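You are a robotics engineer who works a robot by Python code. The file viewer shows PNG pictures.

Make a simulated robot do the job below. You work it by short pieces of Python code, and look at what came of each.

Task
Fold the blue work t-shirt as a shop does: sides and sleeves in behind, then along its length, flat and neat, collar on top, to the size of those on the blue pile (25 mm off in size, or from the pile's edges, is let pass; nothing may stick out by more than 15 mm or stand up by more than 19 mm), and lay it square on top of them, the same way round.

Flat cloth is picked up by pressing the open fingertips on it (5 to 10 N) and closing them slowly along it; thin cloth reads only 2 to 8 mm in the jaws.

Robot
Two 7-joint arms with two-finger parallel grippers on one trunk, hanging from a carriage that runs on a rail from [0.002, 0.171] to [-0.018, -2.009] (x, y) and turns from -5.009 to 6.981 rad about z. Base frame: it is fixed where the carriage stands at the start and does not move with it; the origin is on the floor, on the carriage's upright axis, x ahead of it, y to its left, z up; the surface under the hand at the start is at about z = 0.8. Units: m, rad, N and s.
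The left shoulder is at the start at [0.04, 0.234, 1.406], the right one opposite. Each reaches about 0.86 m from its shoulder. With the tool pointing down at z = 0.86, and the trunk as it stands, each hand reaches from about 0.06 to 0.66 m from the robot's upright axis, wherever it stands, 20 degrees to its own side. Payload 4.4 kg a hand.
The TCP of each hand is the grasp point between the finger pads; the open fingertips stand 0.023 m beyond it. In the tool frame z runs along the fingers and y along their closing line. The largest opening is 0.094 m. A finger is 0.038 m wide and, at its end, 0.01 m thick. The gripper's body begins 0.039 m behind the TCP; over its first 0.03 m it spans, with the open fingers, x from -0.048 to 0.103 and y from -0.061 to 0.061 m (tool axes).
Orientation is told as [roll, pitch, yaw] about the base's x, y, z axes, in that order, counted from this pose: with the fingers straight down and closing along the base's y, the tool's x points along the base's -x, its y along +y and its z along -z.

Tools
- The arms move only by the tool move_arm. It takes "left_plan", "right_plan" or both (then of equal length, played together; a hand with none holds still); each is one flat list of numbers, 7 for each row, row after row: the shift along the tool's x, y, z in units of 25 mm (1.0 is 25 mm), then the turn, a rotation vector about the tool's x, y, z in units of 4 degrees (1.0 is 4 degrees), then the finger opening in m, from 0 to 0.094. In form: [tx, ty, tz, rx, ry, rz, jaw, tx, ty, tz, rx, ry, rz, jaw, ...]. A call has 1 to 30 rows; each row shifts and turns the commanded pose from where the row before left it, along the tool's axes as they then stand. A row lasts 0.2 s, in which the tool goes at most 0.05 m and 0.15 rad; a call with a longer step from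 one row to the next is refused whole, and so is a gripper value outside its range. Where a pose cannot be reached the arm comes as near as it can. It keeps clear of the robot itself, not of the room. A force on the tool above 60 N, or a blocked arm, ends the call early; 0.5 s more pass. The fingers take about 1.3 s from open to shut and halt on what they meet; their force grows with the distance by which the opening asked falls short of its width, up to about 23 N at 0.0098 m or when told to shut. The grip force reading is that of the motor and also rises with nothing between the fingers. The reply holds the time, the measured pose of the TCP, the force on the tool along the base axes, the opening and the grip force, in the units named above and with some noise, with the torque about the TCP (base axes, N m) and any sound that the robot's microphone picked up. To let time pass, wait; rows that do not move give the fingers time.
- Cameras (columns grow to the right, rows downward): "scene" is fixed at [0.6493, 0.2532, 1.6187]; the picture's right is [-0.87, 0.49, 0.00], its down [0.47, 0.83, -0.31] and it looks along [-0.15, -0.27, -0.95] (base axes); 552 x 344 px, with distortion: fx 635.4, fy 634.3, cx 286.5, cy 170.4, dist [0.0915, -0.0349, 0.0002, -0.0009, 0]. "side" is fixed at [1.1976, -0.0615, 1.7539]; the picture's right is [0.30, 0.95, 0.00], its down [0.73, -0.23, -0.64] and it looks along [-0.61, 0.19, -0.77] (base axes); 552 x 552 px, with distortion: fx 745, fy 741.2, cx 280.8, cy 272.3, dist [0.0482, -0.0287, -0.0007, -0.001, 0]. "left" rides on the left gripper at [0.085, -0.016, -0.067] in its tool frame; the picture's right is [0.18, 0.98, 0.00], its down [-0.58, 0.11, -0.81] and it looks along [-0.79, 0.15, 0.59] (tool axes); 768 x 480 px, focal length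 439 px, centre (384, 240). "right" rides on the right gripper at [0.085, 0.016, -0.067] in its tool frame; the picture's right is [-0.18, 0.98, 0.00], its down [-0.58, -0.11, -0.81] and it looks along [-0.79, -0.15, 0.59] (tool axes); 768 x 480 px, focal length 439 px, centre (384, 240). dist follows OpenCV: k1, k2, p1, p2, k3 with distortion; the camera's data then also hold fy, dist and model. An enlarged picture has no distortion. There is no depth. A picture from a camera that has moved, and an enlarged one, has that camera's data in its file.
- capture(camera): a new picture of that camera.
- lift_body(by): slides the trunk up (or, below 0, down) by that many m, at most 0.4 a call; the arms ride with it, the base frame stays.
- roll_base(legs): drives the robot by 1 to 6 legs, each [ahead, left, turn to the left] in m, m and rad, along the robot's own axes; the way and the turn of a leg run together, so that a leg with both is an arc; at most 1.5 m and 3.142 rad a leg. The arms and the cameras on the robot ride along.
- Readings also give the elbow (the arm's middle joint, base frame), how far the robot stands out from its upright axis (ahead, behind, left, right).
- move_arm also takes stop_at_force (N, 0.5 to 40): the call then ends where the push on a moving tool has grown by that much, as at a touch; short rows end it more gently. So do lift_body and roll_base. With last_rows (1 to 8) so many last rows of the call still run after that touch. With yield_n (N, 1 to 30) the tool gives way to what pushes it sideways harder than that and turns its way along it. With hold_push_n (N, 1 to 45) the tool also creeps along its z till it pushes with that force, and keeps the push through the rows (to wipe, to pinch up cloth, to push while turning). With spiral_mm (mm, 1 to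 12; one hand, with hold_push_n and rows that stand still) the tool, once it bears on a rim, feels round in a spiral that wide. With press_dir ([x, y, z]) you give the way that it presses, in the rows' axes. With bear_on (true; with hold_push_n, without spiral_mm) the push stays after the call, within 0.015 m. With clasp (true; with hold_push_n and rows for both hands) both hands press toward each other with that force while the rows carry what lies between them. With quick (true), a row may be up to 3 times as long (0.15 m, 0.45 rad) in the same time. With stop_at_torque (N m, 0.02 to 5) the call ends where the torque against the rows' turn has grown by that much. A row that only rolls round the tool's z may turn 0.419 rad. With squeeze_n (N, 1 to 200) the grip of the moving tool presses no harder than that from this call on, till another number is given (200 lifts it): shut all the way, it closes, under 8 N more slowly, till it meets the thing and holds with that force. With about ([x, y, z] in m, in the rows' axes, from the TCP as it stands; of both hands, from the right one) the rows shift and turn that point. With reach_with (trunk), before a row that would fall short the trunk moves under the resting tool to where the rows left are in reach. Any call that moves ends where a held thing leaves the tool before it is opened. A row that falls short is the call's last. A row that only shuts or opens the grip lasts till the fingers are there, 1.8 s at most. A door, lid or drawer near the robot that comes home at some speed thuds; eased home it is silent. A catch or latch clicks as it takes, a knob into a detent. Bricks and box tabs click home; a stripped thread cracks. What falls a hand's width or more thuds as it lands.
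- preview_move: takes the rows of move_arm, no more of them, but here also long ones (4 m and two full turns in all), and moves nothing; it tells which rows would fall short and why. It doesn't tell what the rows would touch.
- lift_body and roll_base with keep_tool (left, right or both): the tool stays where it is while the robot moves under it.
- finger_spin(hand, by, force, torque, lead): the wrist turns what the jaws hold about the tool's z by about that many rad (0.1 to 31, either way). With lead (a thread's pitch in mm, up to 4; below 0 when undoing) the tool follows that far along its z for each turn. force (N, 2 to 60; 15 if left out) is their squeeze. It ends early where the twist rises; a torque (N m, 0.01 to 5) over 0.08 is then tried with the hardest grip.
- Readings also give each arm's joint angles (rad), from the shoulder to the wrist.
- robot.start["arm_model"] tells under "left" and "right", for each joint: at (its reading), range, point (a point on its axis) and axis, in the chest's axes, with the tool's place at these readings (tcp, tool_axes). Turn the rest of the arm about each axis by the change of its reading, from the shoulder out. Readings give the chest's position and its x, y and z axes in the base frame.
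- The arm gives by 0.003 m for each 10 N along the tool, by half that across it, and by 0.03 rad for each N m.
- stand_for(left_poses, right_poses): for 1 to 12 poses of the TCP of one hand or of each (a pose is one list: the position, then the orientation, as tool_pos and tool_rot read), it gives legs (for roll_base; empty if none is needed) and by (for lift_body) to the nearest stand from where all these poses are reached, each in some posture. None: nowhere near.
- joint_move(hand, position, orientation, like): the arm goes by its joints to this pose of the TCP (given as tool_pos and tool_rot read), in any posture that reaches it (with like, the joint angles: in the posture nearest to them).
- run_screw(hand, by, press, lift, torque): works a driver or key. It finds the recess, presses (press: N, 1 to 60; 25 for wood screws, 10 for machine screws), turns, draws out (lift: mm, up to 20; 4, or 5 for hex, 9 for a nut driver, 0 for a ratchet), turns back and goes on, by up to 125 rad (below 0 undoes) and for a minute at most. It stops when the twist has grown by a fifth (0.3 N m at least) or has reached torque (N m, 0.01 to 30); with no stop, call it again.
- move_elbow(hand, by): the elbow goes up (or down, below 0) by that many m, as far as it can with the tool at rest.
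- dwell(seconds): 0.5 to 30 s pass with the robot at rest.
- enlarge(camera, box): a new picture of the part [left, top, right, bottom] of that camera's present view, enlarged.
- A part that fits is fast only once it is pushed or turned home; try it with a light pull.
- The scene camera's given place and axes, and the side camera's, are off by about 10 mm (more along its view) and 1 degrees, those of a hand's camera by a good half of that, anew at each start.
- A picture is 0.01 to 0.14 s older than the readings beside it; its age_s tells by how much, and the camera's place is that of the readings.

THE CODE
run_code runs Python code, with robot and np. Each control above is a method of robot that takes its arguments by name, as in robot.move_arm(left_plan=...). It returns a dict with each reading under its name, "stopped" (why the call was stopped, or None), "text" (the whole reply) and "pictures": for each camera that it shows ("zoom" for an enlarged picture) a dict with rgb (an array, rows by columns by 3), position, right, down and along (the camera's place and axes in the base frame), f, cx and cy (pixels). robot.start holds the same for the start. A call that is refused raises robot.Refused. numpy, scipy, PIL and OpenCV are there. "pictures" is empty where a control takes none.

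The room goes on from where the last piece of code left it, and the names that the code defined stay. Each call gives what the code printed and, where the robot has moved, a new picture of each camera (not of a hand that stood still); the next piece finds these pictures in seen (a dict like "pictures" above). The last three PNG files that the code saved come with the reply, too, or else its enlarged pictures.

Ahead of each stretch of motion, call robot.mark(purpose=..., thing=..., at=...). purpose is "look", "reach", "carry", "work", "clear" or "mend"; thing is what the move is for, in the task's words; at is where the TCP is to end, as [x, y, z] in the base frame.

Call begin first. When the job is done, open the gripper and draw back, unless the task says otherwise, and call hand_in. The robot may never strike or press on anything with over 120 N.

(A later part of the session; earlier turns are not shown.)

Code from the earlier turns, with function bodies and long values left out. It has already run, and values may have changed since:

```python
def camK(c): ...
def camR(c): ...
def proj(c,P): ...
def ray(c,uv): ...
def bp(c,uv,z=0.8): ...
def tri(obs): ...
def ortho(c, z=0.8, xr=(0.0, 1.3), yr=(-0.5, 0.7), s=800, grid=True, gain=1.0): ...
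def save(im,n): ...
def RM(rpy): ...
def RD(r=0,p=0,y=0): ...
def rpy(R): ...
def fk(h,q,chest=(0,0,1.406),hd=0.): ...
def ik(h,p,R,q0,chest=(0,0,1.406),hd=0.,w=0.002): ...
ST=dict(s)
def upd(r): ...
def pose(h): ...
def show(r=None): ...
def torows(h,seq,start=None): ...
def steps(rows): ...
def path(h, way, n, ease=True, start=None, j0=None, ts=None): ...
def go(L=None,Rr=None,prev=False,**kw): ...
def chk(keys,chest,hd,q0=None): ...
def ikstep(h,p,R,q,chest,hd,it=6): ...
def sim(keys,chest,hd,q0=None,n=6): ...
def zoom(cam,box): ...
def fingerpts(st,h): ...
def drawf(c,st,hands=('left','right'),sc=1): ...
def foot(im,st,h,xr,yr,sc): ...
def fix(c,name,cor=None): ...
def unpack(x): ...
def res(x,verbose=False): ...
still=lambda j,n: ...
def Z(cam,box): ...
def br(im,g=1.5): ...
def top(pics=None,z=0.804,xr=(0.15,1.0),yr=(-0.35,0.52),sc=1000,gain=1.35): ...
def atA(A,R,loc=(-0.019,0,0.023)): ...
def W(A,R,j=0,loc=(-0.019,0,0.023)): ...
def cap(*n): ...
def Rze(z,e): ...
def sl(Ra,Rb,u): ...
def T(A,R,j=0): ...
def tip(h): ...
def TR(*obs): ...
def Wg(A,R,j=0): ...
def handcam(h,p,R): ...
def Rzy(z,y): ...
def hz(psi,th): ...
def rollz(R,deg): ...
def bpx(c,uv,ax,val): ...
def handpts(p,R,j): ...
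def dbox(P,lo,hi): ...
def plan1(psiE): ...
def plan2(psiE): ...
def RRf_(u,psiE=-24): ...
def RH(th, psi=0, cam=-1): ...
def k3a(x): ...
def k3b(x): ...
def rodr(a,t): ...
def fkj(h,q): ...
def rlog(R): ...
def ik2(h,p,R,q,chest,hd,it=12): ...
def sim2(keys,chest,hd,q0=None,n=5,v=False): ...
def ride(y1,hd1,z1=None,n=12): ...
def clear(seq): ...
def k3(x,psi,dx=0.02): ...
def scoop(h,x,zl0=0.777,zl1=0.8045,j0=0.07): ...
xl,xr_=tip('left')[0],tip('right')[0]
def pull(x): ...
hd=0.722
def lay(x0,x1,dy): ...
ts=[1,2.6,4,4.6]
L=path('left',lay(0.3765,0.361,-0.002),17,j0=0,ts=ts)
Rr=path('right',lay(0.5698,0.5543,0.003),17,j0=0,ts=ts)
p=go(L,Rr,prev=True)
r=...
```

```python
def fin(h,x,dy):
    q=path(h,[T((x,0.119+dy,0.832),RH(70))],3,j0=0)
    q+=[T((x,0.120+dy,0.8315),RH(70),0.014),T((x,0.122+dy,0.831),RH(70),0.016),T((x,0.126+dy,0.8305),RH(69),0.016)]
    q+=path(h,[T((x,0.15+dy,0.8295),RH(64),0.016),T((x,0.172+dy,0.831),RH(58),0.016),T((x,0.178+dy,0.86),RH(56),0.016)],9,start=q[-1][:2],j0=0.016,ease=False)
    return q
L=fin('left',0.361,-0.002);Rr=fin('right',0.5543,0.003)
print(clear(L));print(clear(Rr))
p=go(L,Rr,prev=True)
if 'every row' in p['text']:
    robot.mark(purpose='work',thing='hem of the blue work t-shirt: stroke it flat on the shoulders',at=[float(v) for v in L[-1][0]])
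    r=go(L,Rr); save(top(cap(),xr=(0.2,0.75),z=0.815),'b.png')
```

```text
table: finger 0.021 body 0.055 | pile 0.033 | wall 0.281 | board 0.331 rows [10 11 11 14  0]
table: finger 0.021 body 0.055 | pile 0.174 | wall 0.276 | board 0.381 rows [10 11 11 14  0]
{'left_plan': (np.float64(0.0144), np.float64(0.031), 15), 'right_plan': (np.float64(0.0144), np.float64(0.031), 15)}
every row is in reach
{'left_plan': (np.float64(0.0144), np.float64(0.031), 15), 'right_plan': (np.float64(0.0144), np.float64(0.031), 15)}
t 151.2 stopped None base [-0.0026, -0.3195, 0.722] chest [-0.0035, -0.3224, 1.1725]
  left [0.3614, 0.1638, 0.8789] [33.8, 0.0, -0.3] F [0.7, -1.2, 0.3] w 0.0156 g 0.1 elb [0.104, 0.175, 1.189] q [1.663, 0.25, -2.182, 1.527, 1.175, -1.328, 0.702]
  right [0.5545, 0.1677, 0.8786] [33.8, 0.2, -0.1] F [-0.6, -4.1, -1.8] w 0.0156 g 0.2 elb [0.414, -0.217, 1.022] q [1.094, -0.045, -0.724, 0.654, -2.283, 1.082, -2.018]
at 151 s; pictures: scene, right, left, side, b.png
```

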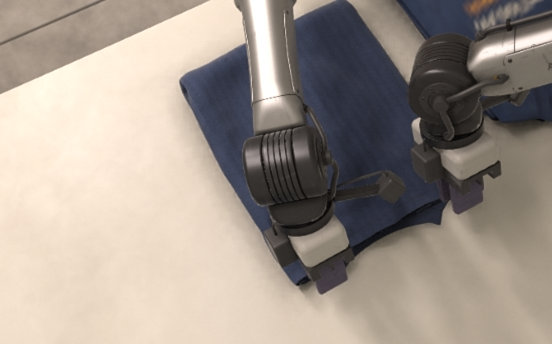

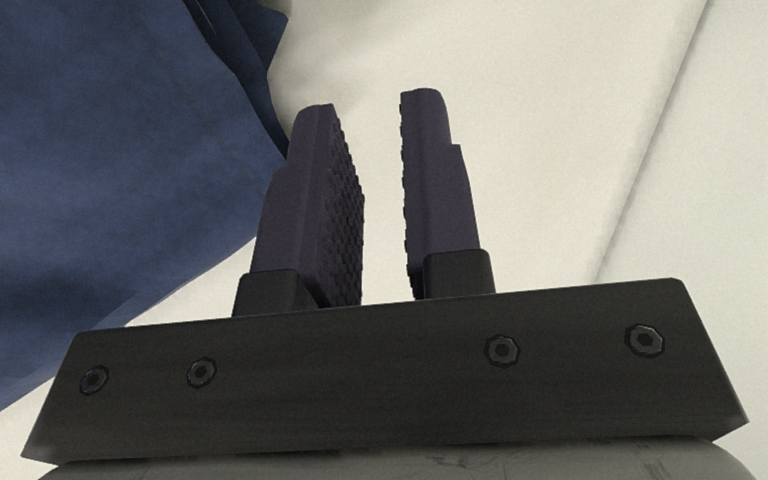

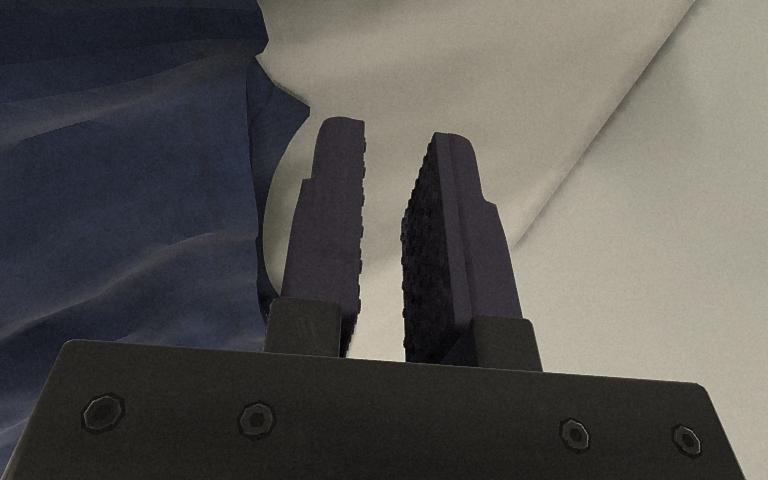

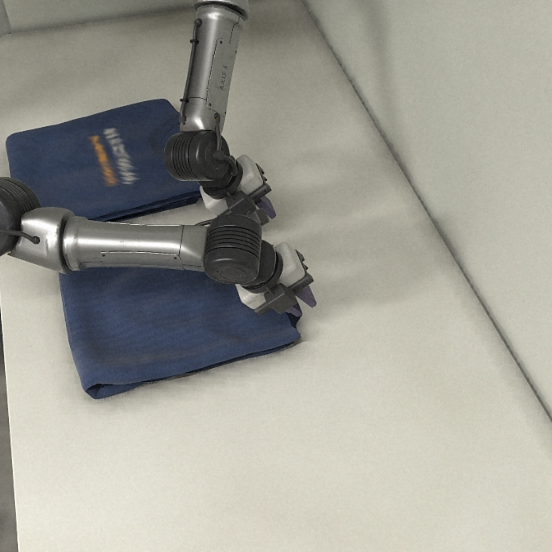

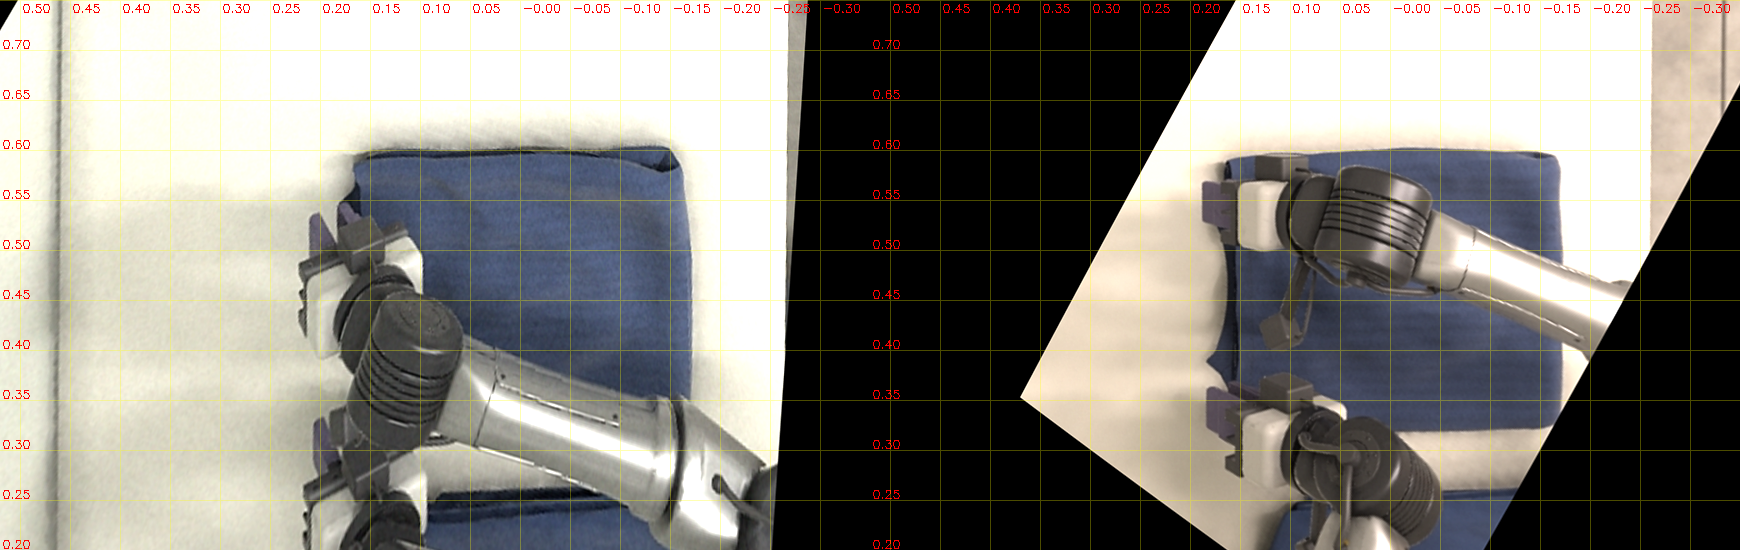

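```python
a=Z('side',[55,320,165,420]);b=Z('side',[235,270,325,370]);c=Z('scene',[160,40,260,130]);d=Z('scene',[270,150,480,300])
save(br(np.hstack([a['rgb'],b['rgb']]),1.7),'a.png'); save(br(np.vstack([c['rgb'],d['rgb']]),1.7),'c.png')
cl=fix(seen['left'],'left');cr=fix(seen['right'],'right')
save(np.hstack([ortho(cl,0.818,(0.28,0.62),(0.03,0.23),2400,gain=1.9),ortho(cr,0.818,(0.28,0.62),(0.03,0.23),2400,gain=1.9),ortho(d,0.818,(0.28,0.62),(0.03,0.23),2400,gain=1.7)]),'d.png')
```

```text
at 151 s; pictures: a.png, c.png, d.png
```

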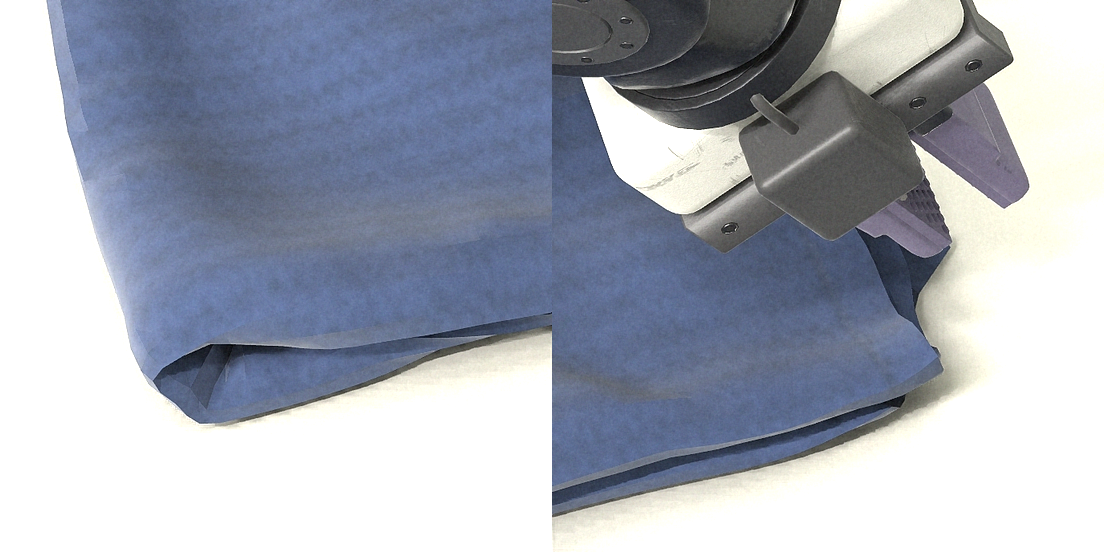

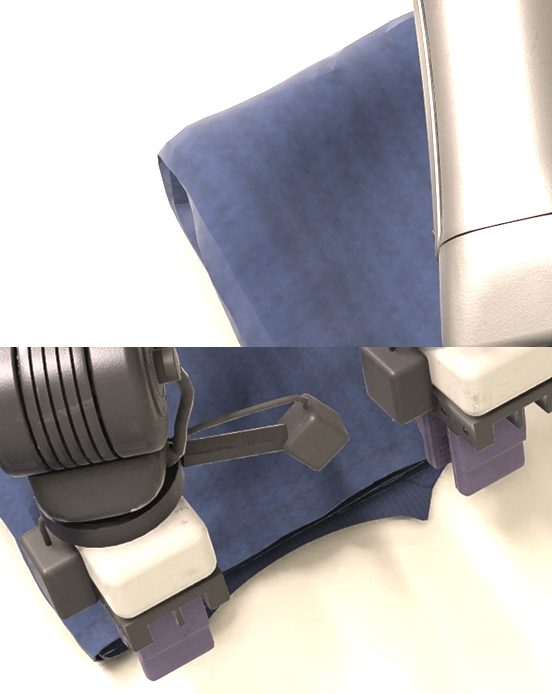

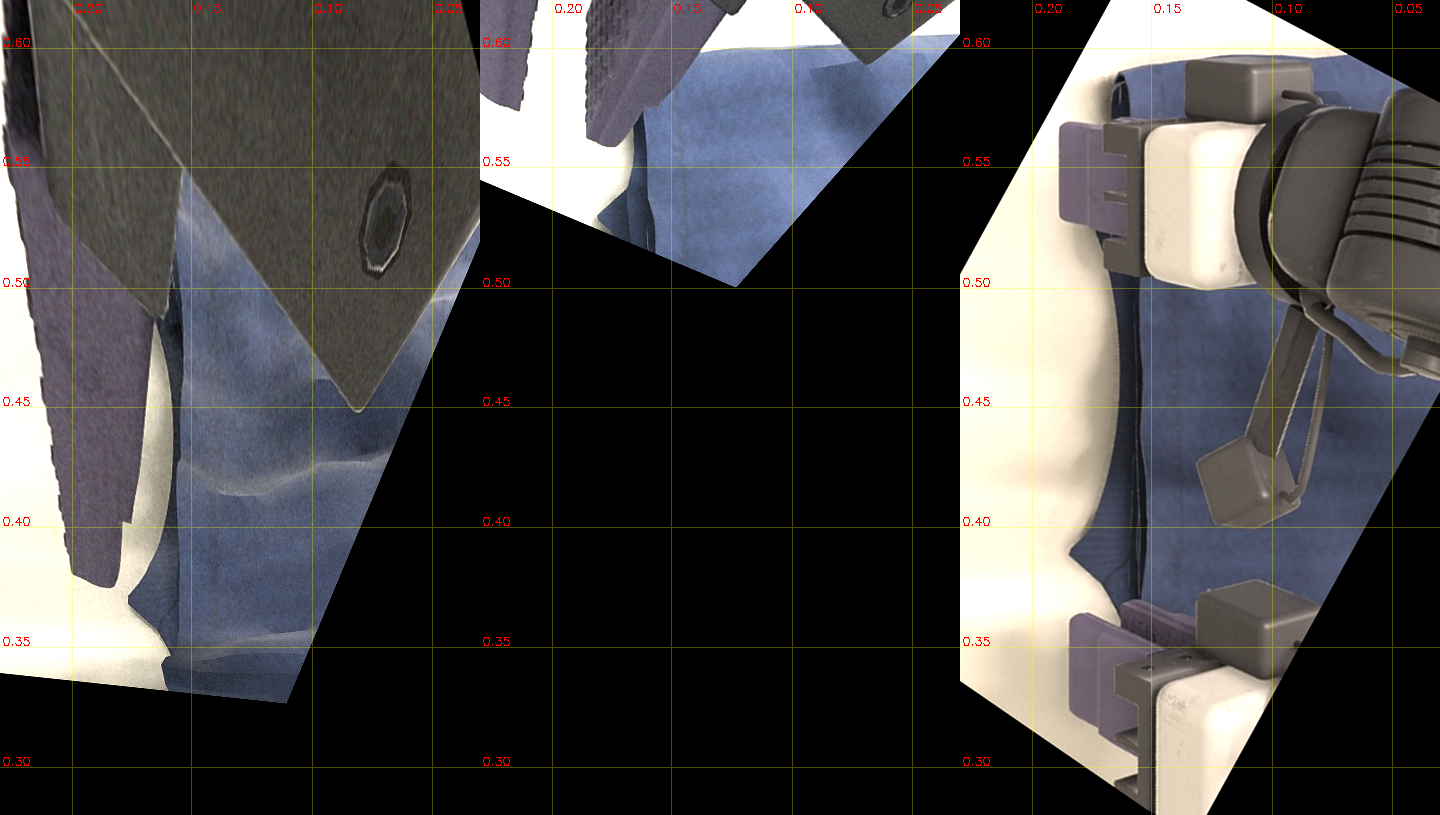

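```python
def ring(c,ang,yaw,z,j=0.04,rad=0.10):
    d=rad*np.array([np.cos(np.radians(ang)),np.sin(np.radians(ang))])
    return T((c[0]+d[0],c[1]+d[1],z),RD(0,0,yaw),j),T((c[0]-d[0],c[1]-d[1],z),RD(0,0,yaw),j)
c0=np.array([0.459,-0.003]);c1=np.array([0.495,-0.03]);c2=np.array([0.465,-0.128])
ks=[ring(c0,183,0,0.85),ring(c0,183,0,0.81),ring((c0+c1)/2+[.012,0],138,-45,0.81),ring(c1,93,-90,0.81),ring(c1,138,-90,0.86),ring(c1,183,-90,0.81),ring((c1+c2)/2+[.012,0],138,-135,0.81),ring(c2,93,-180,0.81)]
q,sc=sim2({'left':[k[0] for k in ks],'right':[k[1] for k in ks]},ST['chest position'],0.722,v=True)
p=go([k[0] for k in ks],[k[1] for k in ks],prev=True)
print('grasp, cameras on +x')
kg=lambda x,cam:[T((x,-0.31,0.87),RH(40,0,cam)),T((x,-0.272,0.804),RH(14,0,cam))]
sim2({'left':kg(0.355,1),'right':kg(0.575,1)},(-0.006,-0.66,1.172),0.722,q0=q,v=True,n=10)
```

```text
l [ 0.359 -0.008  0.873] [ 0.  0. -1.] err 0.000 max 0.000 margin 0.64 q [ 1.54  0.24 -1.93  1.66  1.51 -1.21  0.72] elb [0.11 0.17 1.15]
  l [ 0.359 -0.008  0.833] [ 0.  0. -1.] err 0.000 max 0.000 margin 0.60 q [ 1.48  0.22 -1.96  1.61  1.46 -1.16  0.72] elb [0.11 0.16 1.13]
  l [0.415 0.05  0.833] [ 0.  0. -1.] err 0.000 max 0.000 margin 0.56 q [ 1.46  0.16 -1.94  1.3   1.57 -1.17 -0.35] elb [0.13 0.15 1.12]
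  l [0.49  0.07  0.833] [ 0.  0. -1.] err 0.000 max 0.000 margin 0.34 q [ 1.39 -0.06 -1.87  0.79  1.65 -1.24 -1.43] elb [0.18 0.08 1.1 ]
  l [0.421 0.037 0.883] [ 0.  0. -1.] err 0.000 max 0.000 margin 0.56 q [ 1.53  0.16 -1.89  1.36  1.61 -1.24 -1.1 ] elb [0.13 0.15 1.15]
  l [ 0.395 -0.035  0.833] [ 0.  0. -1.] err 0.000 max 0.000 margin 0.50 q [ 1.47  0.1  -1.95  1.48  1.5  -1.17 -0.88] elb [0.15 0.13 1.12]
  l [ 0.418 -0.012  0.833] [ 0.  0. -1.] err 0.000 max 0.000 margin 0.48 q [ 1.47  0.08 -1.95  1.36  1.55 -1.17 -1.77] elb [0.15 0.13 1.12]
  l [ 0.46  -0.028  0.833] [ 0.  0. -1.] err 0.000 max 0.000 margin 0.36 q [ 1.43 -0.04 -1.92  1.15  1.58 -1.2  -2.64] elb [0.18 0.09 1.11]
  r [0.559 0.002 0.873] [ 0.  0. -1.] err 0.000 max 0.000 margin 0.25 q [ 1.02  0.25 -0.9   1.15 -2.28  1.75 -1.77] elb [ 0.47 -0.31  1.  ]
  r [0.559 0.002 0.833] [ 0.  0. -1.] err 0.000 max 0.000 margin 0.36 q [ 1.    0.25 -0.97  1.09 -2.26  1.65 -1.78] elb [ 0.47 -0.31  0.99]
  r [ 0.563 -0.083  0.833] [ 0.  0. -1.] err 0.000 max 0.000 margin 0.27 q [ 0.85  0.46 -0.87  1.42 -2.26  1.74 -0.96] elb [ 0.48 -0.4   0.96]
  r [ 0.5   -0.13   0.833] [ 0.  0. -1.] err 0.000 max 0.000 margin 0.23 q [ 0.75  0.58 -0.91  1.74 -2.21  1.78  0.02] elb [ 0.48 -0.45  0.95]
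  r [ 0.569 -0.097  0.883] [ 0.  0. -1.] err 0.000 max 0.000 margin 0.27 q [ 0.99  0.57 -1.02  1.51 -2.07  1.74 -0.09] elb [ 0.51 -0.42  1.01]
  r [ 0.595 -0.025  0.833] [ 0.  0. -1.] err 0.000 max 0.000 margin 0.44 q [ 1.07  0.35 -1.1   1.07 -2.11  1.57 -0.24] elb [ 0.49 -0.33  1.01]
  r [ 0.566 -0.146  0.833] [ 0.  0. -1.] err 0.000 max 0.000 margin 0.34 q [ 0.85  0.66 -0.98  1.6  -2.12  1.66  0.68] elb [ 0.5  -0.47  0.98]
  r [ 0.47  -0.228  0.833] [ 0.  0. -1.] err 0.000 max 0.000 margin 0.30 q [ 0.63  0.84 -0.93  2.05 -2.14  1.71  1.7 ] elb [ 0.48 -0.55  0.97]
{'left_plan': (np.float64(0.1721), np.float64(0.785), 8), 'right_plan': (np.float64(0.1656), np.float64(0.785), 8)}
every row is in reach
grasp, cameras on +x
  l [ 0.355 -0.328  0.885] [ 0.    0.77 -0.64] err 0.000 max 0.000 margin 0.31 q [ 1.67 -0.09 -2.22  1.66  1.18 -1.67 -2.03] elb [ 0.19 -0.26  1.19]
  l [ 0.355 -0.294  0.81 ] [ 0.    0.97 -0.24] err 0.000 max 0.000 margin 0.10 q [ 1.42 -0.22 -2.44  1.36  0.91 -1.91 -2.01] elb [ 0.2  -0.3   1.09]
  r [ 0.575 -0.328  0.885] [ 0.    0.77 -0.64] err 0.000 max 0.000 margin 0.78 q [ 0.76  0.47 -0.73  1.46 -2.09  0.95  1.25] elb [ 0.47 -0.76  0.94]
  r [ 0.575 -0.294  0.81 ] [ 0.    0.97 -0.24] err 0.000 max 0.000 margin 0.68 q [ 0.58  0.28 -0.54  1.14 -1.51  0.55  0.38] elb [ 0.4  -0.73  0.88]
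at 151 s; pictures: scene, side
```

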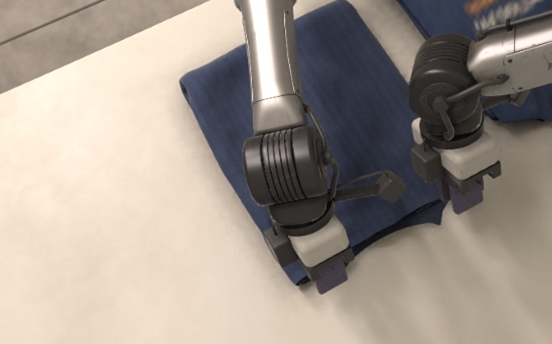

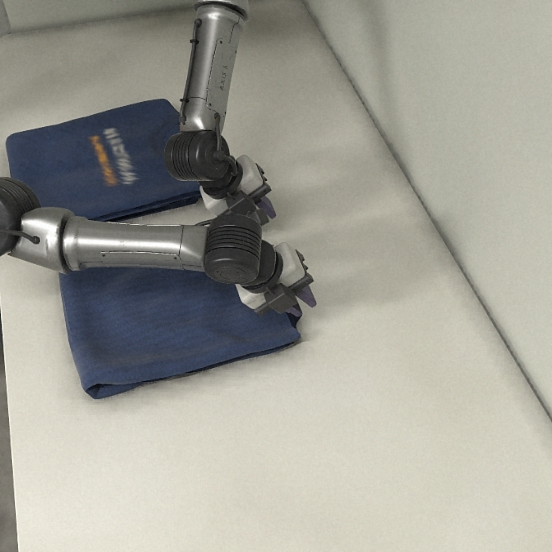

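```python
kl,kr=ring(c0,183,0,0.836)
L=path('left',[T((0.36,0.09,0.868),RD(15,0,0),0.03),kl],11,j0=0.016);Rr=path('right',[T((0.557,0.10,0.868),RD(15,0,0),0.03),kr],11,j0=0.016)
print(clear(L));print(clear(Rr))
robot.mark(purpose='reach',thing='folded blue work t-shirt: middle of its long sides',at=[float(v) for v in kl[0]])
r=go(L,Rr)
d=Z('scene',[260,130,490,310]);b=Z('side',[205,205,325,365])
save(np.hstack([ortho(b,0.815,(0.28,0.63),(0.05,0.23),2400,gain=1.7),ortho(d,0.815,(0.28,0.63),(0.05,0.23),2400,gain=1.7)]),'d.png')
```

```text
table: finger 0.035 body 0.087 | pile 0.060 | wall 0.288 | board 0.243 rows [10  0 10  0 10]
table: finger 0.035 body 0.087 | pile 0.184 | wall 0.283 | board 0.313 rows [10  0  0  0 10]
{'left_plan': (np.float64(0.021), np.float64(0.069), 11), 'right_plan': (np.float64(0.0208), np.float64(0.069), 11)}
t 153.9 stopped None base [-0.0026, -0.3195, 0.722] chest [-0.0033, -0.3224, 1.1719]
  left [0.3604, -0.0086, 0.8588] [0.1, -0.1, 0.3] F [1.5, 1.8, -1.0] w 0.0403 g 0.0 elb [0.112, 0.167, 1.143] q [1.522, 0.227, -1.941, 1.646, 1.487, -1.194, 0.726]
  right [0.5595, 0.0016, 0.859] [0.4, -0.3, 0.0] F [-0.2, -0.9, -1.6] w 0.0385 g 0.0 elb [0.462, -0.309, 0.982] q [0.976, 0.234, -0.845, 1.145, -2.344, 1.751, -1.803]
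at 154 s; pictures: scene, right, left, side, d.png
```

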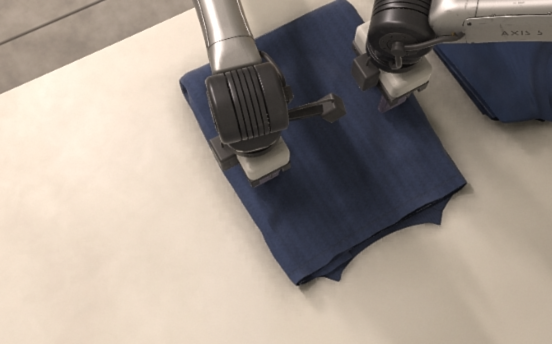

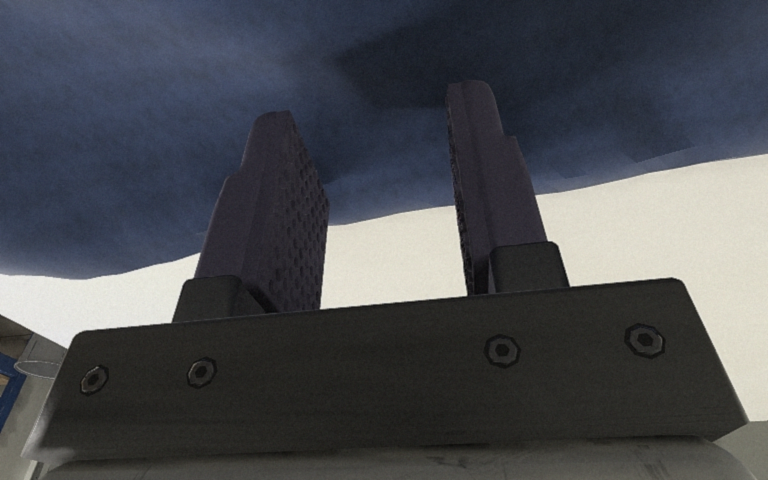

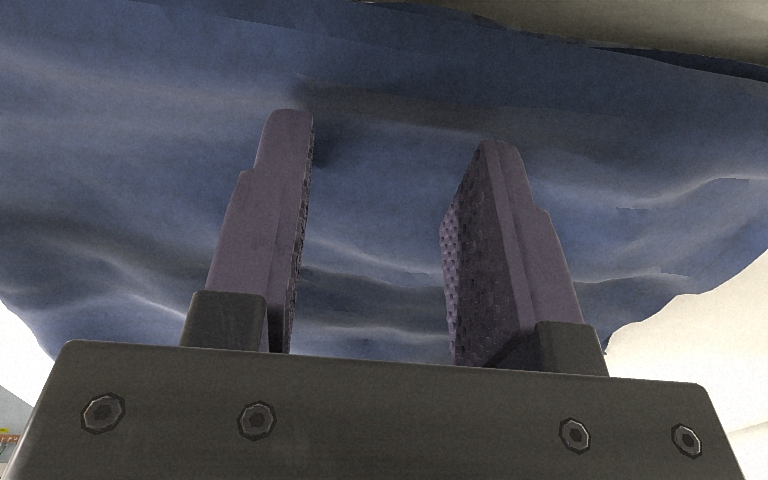

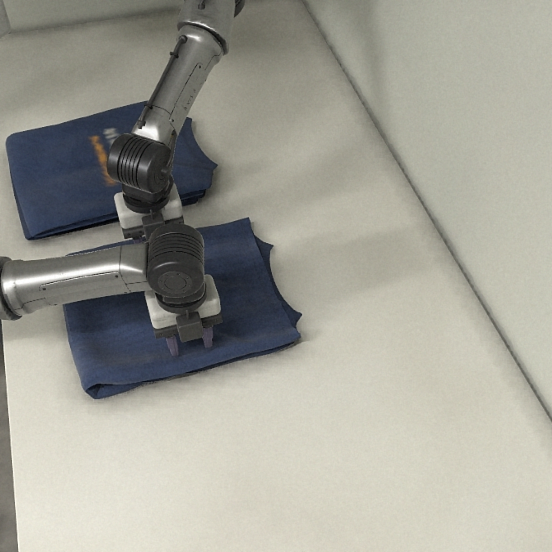

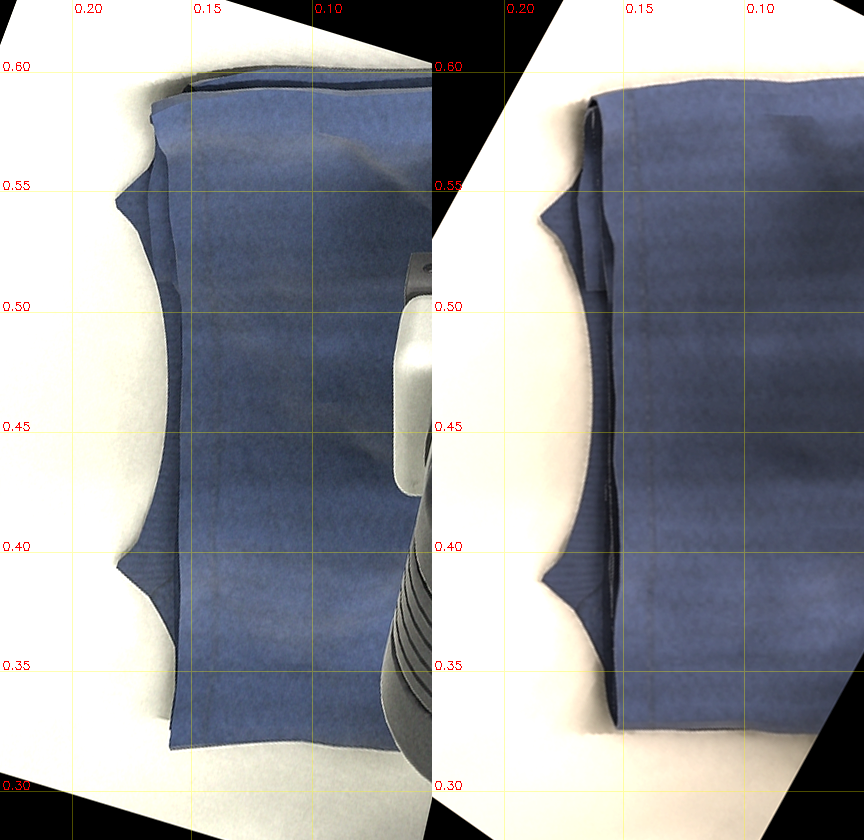

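```python
robot.mark(purpose='work',thing='top layer of the folded blue work t-shirt: ease the hem back',at=[0.36,-0.018,0.835])
def down(h,z,dy):
    t0=tip(h); q=path(h,[T((t0[0],t0[1],z),RD(),0.04)],5,j0=0.04); q+=[q[-1]]
    return q+path(h,[T((t0[0],t0[1]+dy,z),RD(),0.04)],4,start=q[-1][:2],j0=0.04)
r=go(down('left',0.8125,-0.011),down('right',0.8125,-0.010)); print(tip('left'),tip('right'))
d=Z('scene',[260,130,490,310]);b=Z('side',[205,205,325,365])
save(np.hstack([ortho(b,0.815,(0.28,0.63),(0.05,0.23),2400,gain=1.7),ortho(d,0.815,(0.28,0.63),(0.05,0.23),2400,gain=1.7)]),'d.png')
```

```text
{'left_plan': (np.float64(0.0058), np.float64(0.001), 10), 'right_plan': (np.float64(0.0059), np.float64(0.002), 10)}
t 156.3 stopped None base [-0.0026, -0.3195, 0.722] chest [-0.0031, -0.3218, 1.1688]
  left [0.3604, -0.0187, 0.8358] [0.1, -0.2, -0.3] F [0.3, 2.6, 1.7] w 0.0403 g 0.0 elb [0.12, 0.159, 1.13] q [1.501, 0.197, -1.974, 1.63, 1.466, -1.159, 0.744]
  right [0.56, -0.0068, 0.8362] [0.1, 0.0, -0.1] F [0.9, 0.9, 0.9] w 0.0385 g 0.0 elb [0.462, -0.318, 0.97] q [0.948, 0.251, -0.859, 1.148, -2.34, 1.723, -1.806]
[ 0.36049223 -0.01865446  0.81280023] [ 0.56000009 -0.006754    0.81320005]
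at 156 s; pictures: scene, right, left, side, d.png
```

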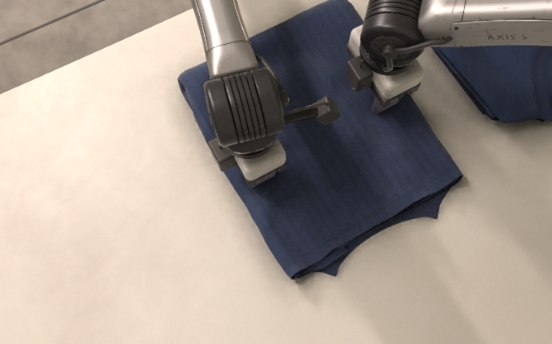

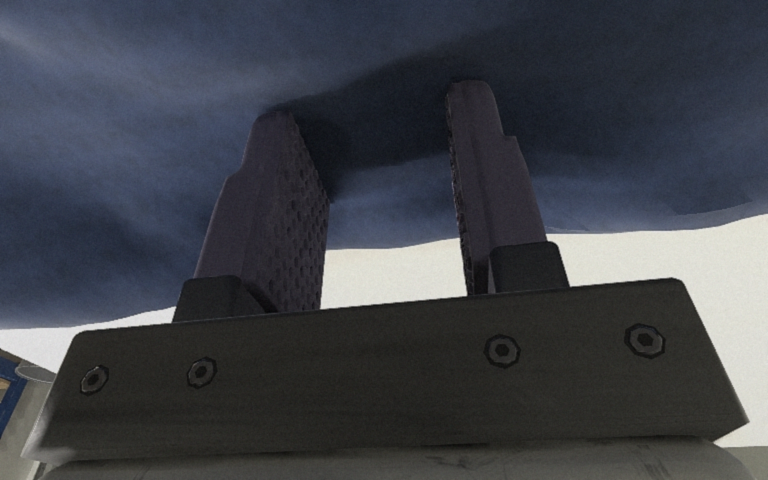

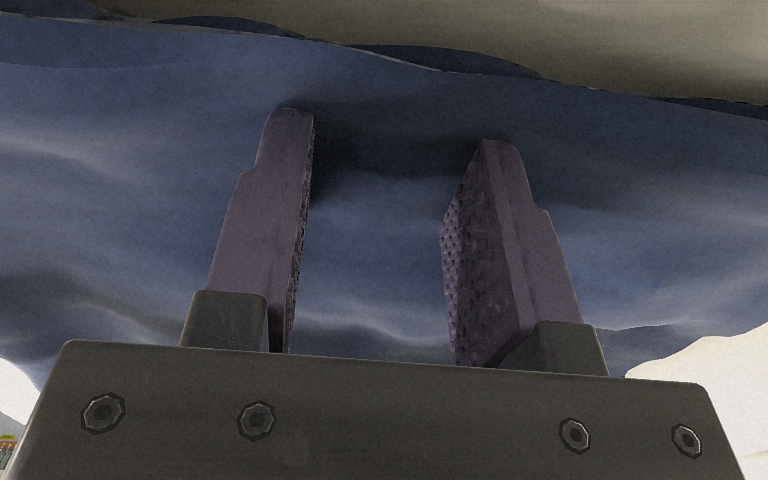

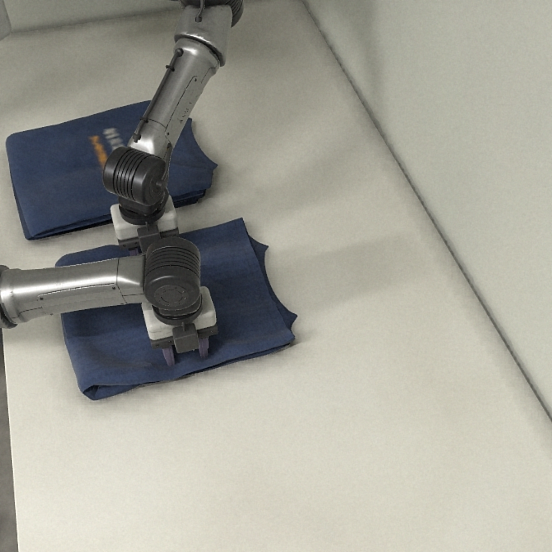

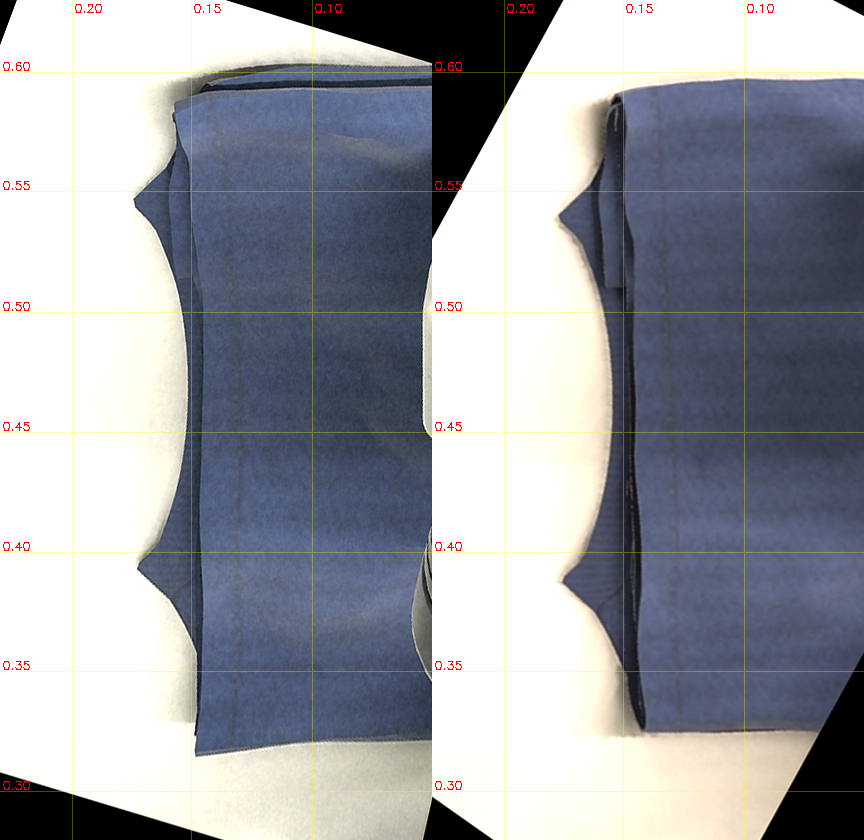

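```python
def strk(h,dz,dy):
    t0=tip(h); q=[T(t0+np.array([0,0,dz]),RD(),0.04)]*2
    return q+path(h,[T(t0+np.array([0,dy,dz]),RD(),0.04)],4,start=q[-1][:2],j0=0.04)
r=go(strk('left',0.0024,-0.008),strk('right',0.0022,-0.008)); print(tip('left'),tip('right'))
d=Z('scene',[260,130,490,310]);b=Z('side',[205,205,325,365])
save(np.hstack([ortho(b,0.815,(0.28,0.63),(0.05,0.23),2400,gain=1.7),ortho(d,0.815,(0.28,0.63),(0.05,0.23),2400,gain=1.7)]),'d.png')
```

```text
{'left_plan': (np.float64(0.0024), np.float64(0.007), 6), 'right_plan': (np.float64(0.0024), np.float64(0.003), 6)}
t 157.8 stopped None base [-0.0026, -0.3195, 0.722] chest [-0.0032, -0.3221, 1.1688]
  left [0.3604, -0.0267, 0.8384] [-0.3, 0.1, 0.3] F [-0.3, 2.5, 1.4] w 0.0403 g 0.2 elb [0.123, 0.157, 1.13] q [1.499, 0.188, -1.965, 1.635, 1.471, -1.168, 0.763]
  right [0.5592, -0.0148, 0.8377] [-0.3, 0.2, -0.1] F [-1.2, -0.3, -0.6] w 0.0385 g 0.0 elb [0.464, -0.325, 0.969] q [0.939, 0.269, -0.859, 1.18, -2.332, 1.74, -1.798]
[ 0.36035458 -0.02681523  0.81540033] [ 0.55913077 -0.01491486  0.81470039]
at 158 s; pictures: scene, right, left, side, d.png
```

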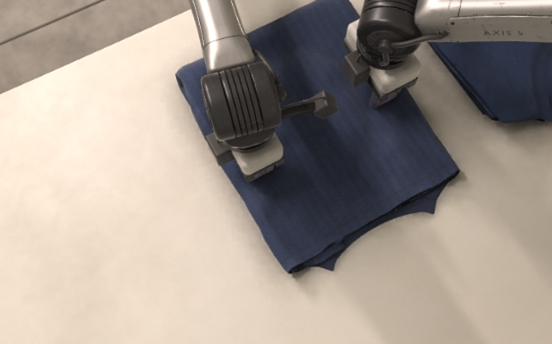

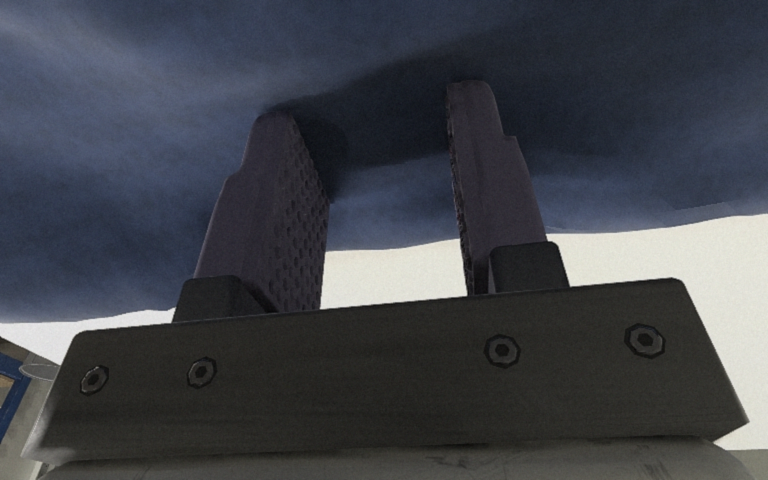

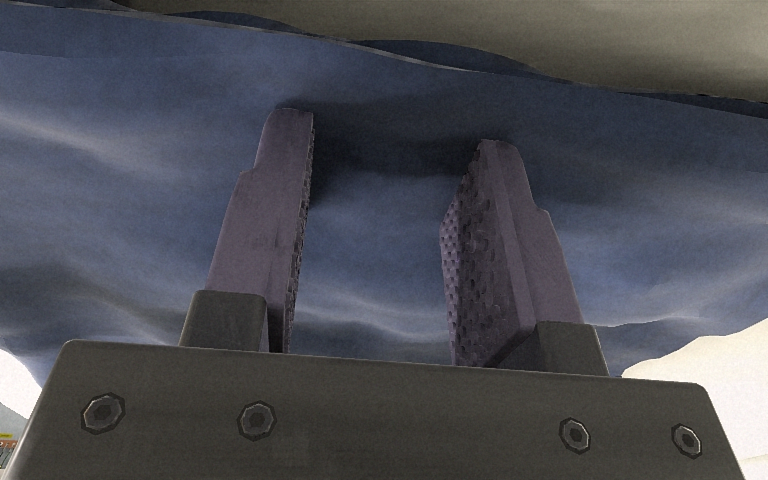

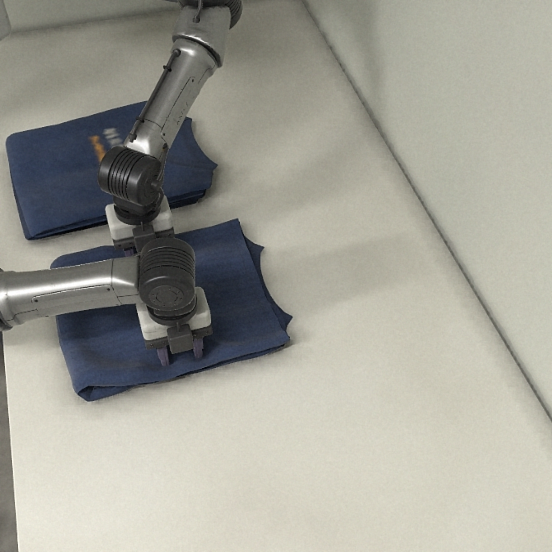

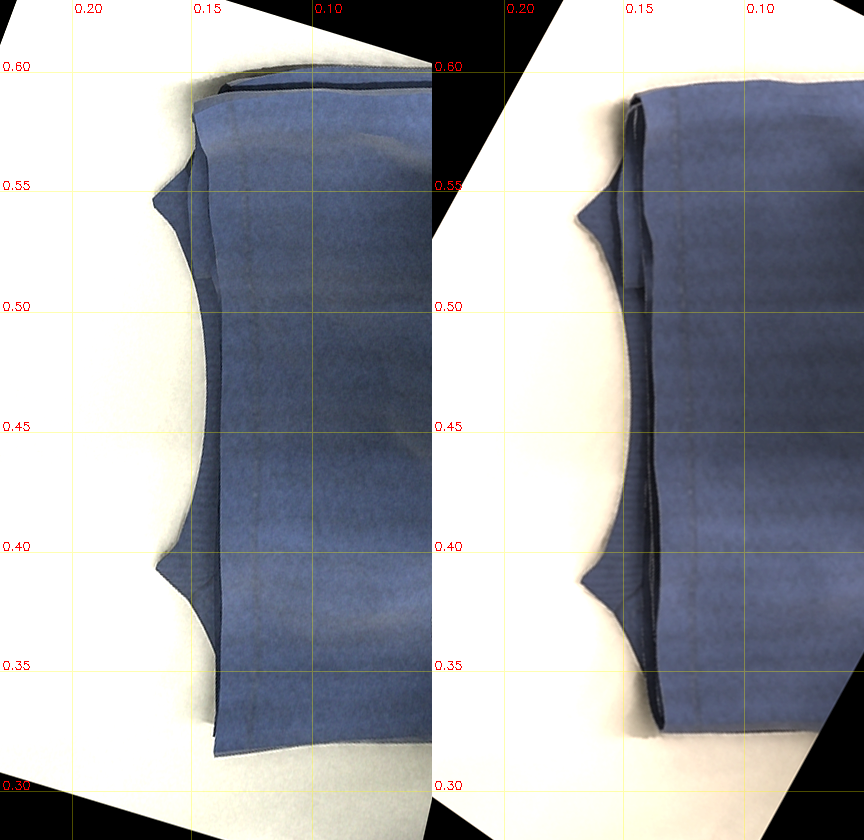

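```python
def turn(ca,cb,deg,n,z,mid=(0,0),j=0.04):
    out={}
    for h in('left','right'):
        t0=tip(h);R_=pose(h)[1];yw=rpy(R_)[2];t0[2]=z;q=[T(t0,RM([0,0,yw]),j)]*2
        for u in np.arange(1,n+1)/n:
            v=0.5*u+0.5*(0.5-0.5*np.cos(np.pi*u));a=np.radians(deg)*v
            c=np.array(ca)+(np.array(cb)-np.array(ca))*v+np.array(mid)*np.sin(np.pi*v)
            d=np.array([[np.cos(a),-np.sin(a)],[np.sin(a),np.cos(a)]])@(t0[:2]-np.array(ca))
            q.append(T((c[0]+d[0],c[1]+d[1],z),RM([0,0,yw+a]),j))
        out[h]=q
    return out['left'],out['right']
L,Rr=turn((0.46,-0.021),(0.497,-0.03),-90,20,0.8118,mid=(0.017,0))
print(clear(L));print(clear(Rr))
p=go(L,Rr,prev=True)
if 'every row' in p['text']:
    robot.mark(purpose='work',thing='folded blue work t-shirt: turn it half round on the table',at=[float(v) for v in L[-1][0]])
    r=go(L,Rr); save(top(cap(),xr=(0.2,0.75),z=0.815),'b.png')
```

```text
table: finger 0.011 body 0.073 | pile 0.043 | wall 0.296 | board 0.219 rows [ 0  0  0 18  0]
table: finger 0.011 body 0.073 | pile 0.173 | wall 0.425 | board 0.207 rows [ 0  0 21  0 21]
{'left_plan': (np.float64(0.0117), np.float64(0.101), 22), 'right_plan': (np.float64(0.0093), np.float64(0.101), 22)}
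every row is in reach
{'left_plan': (np.float64(0.0117), np.float64(0.101), 22), 'right_plan': (np.float64(0.0093), np.float64(0.101), 22)}
t 162.6 stopped None base [-0.0026, -0.3195, 0.722] chest [-0.0028, -0.3222, 1.1717]
  left [0.4913, 0.0694, 0.8352] [-0.2, 0.0, -89.8] F [-1.1, -0.8, 3.6] w 0.0403 g 0.1 elb [0.181, 0.081, 1.098] q [1.396, -0.063, -1.869, 0.784, 1.651, -1.25, -1.429]
  right [0.5048, -0.1301, 0.8357] [0.5, 0.0, -90.0] F [0.8, -1.0, -0.5] w 0.0385 g 0.1 elb [0.484, -0.453, 0.949] q [0.763, 0.585, -0.916, 1.742, -2.208, 1.777, 0.017]
at 164 s; pictures: scene, right, left, side, b.png
```

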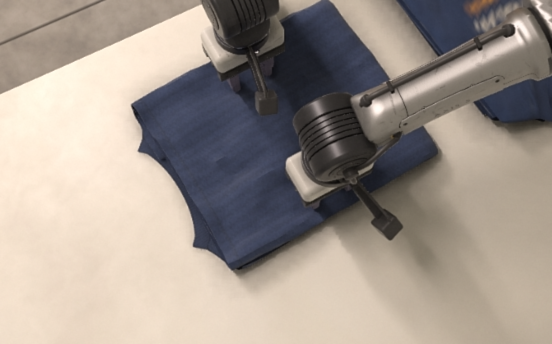

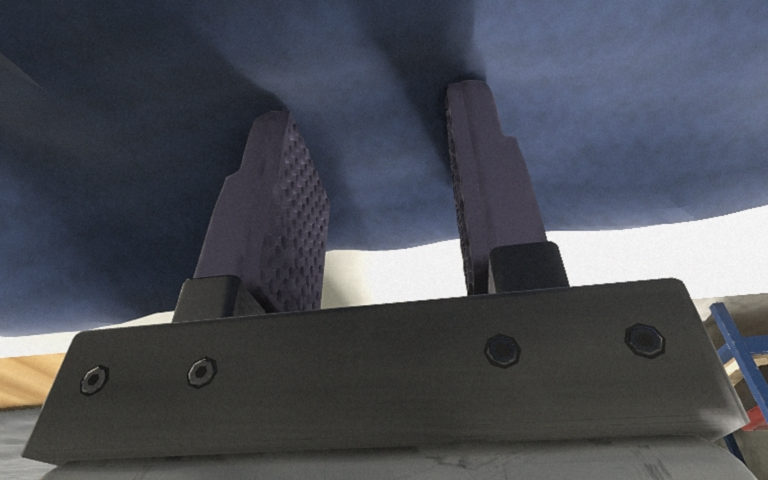

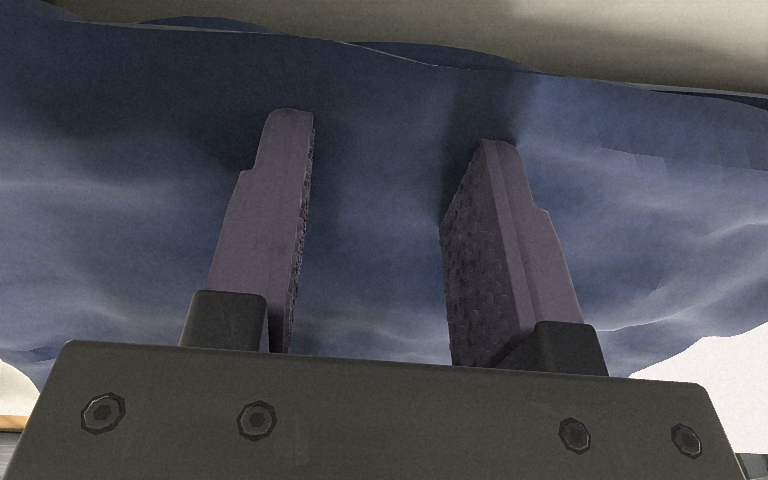

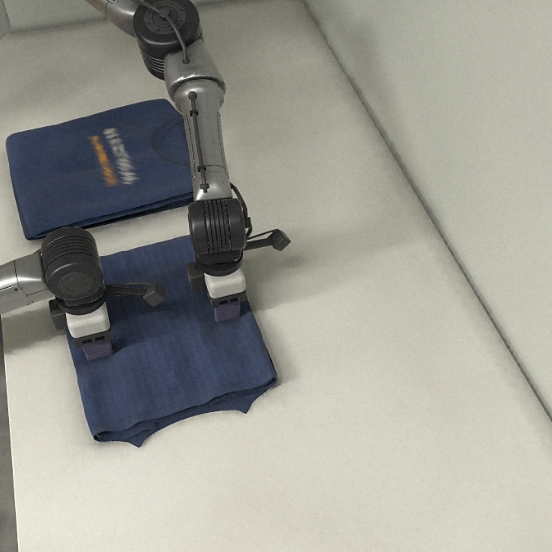

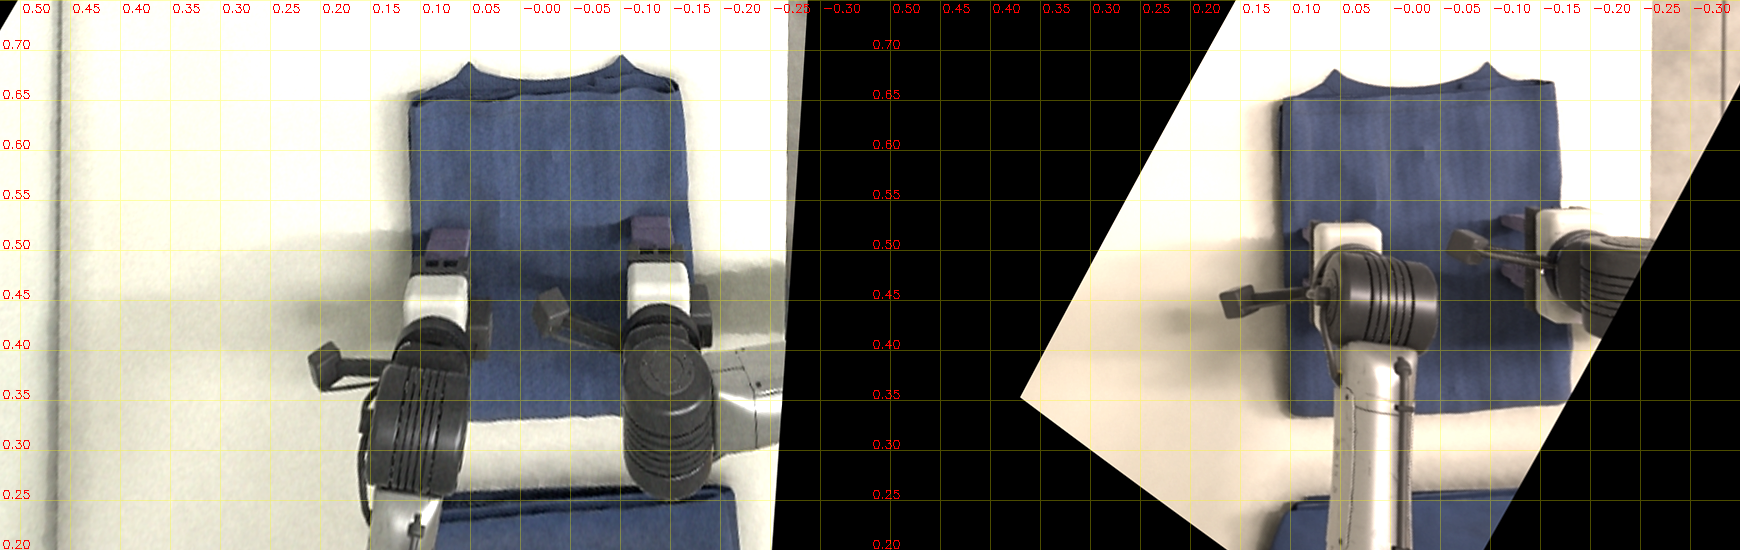

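```python
import inspect
pp=cap('side','scene')
im=top(pp,z=0.82,xr=(-0.1,0.85),yr=(-0.4,0.3),sc=1000)
save(im,'t.png') if 'save' in globals() else None
print(pose('left'),pose('right'),ST['left_force'],ST['right_force'])
```

```text
(array([0.4913, 0.0694, 0.8352]), array([[-3.79631768e-03,  9.99984794e-01, -3.99996051e-03],
       [ 9.99992794e-01,  3.79628731e-03, -1.51852302e-05],
       [ 0.00000000e+00, -3.99998933e-03, -9.99992000e-01]])) (array([ 0.5048, -0.1301,  0.8357]), array([[ 2.03673204e-04,  9.99959480e-01,  8.99987831e-03],
       [ 9.99999979e-01, -2.03664955e-04, -1.83303409e-06],
       [ 0.00000000e+00,  8.99987850e-03, -9.99959500e-01]])) [-1.1, -0.8, 3.6] [0.8, -1.0, -0.5]
at 167 s; pictures: t.png
```

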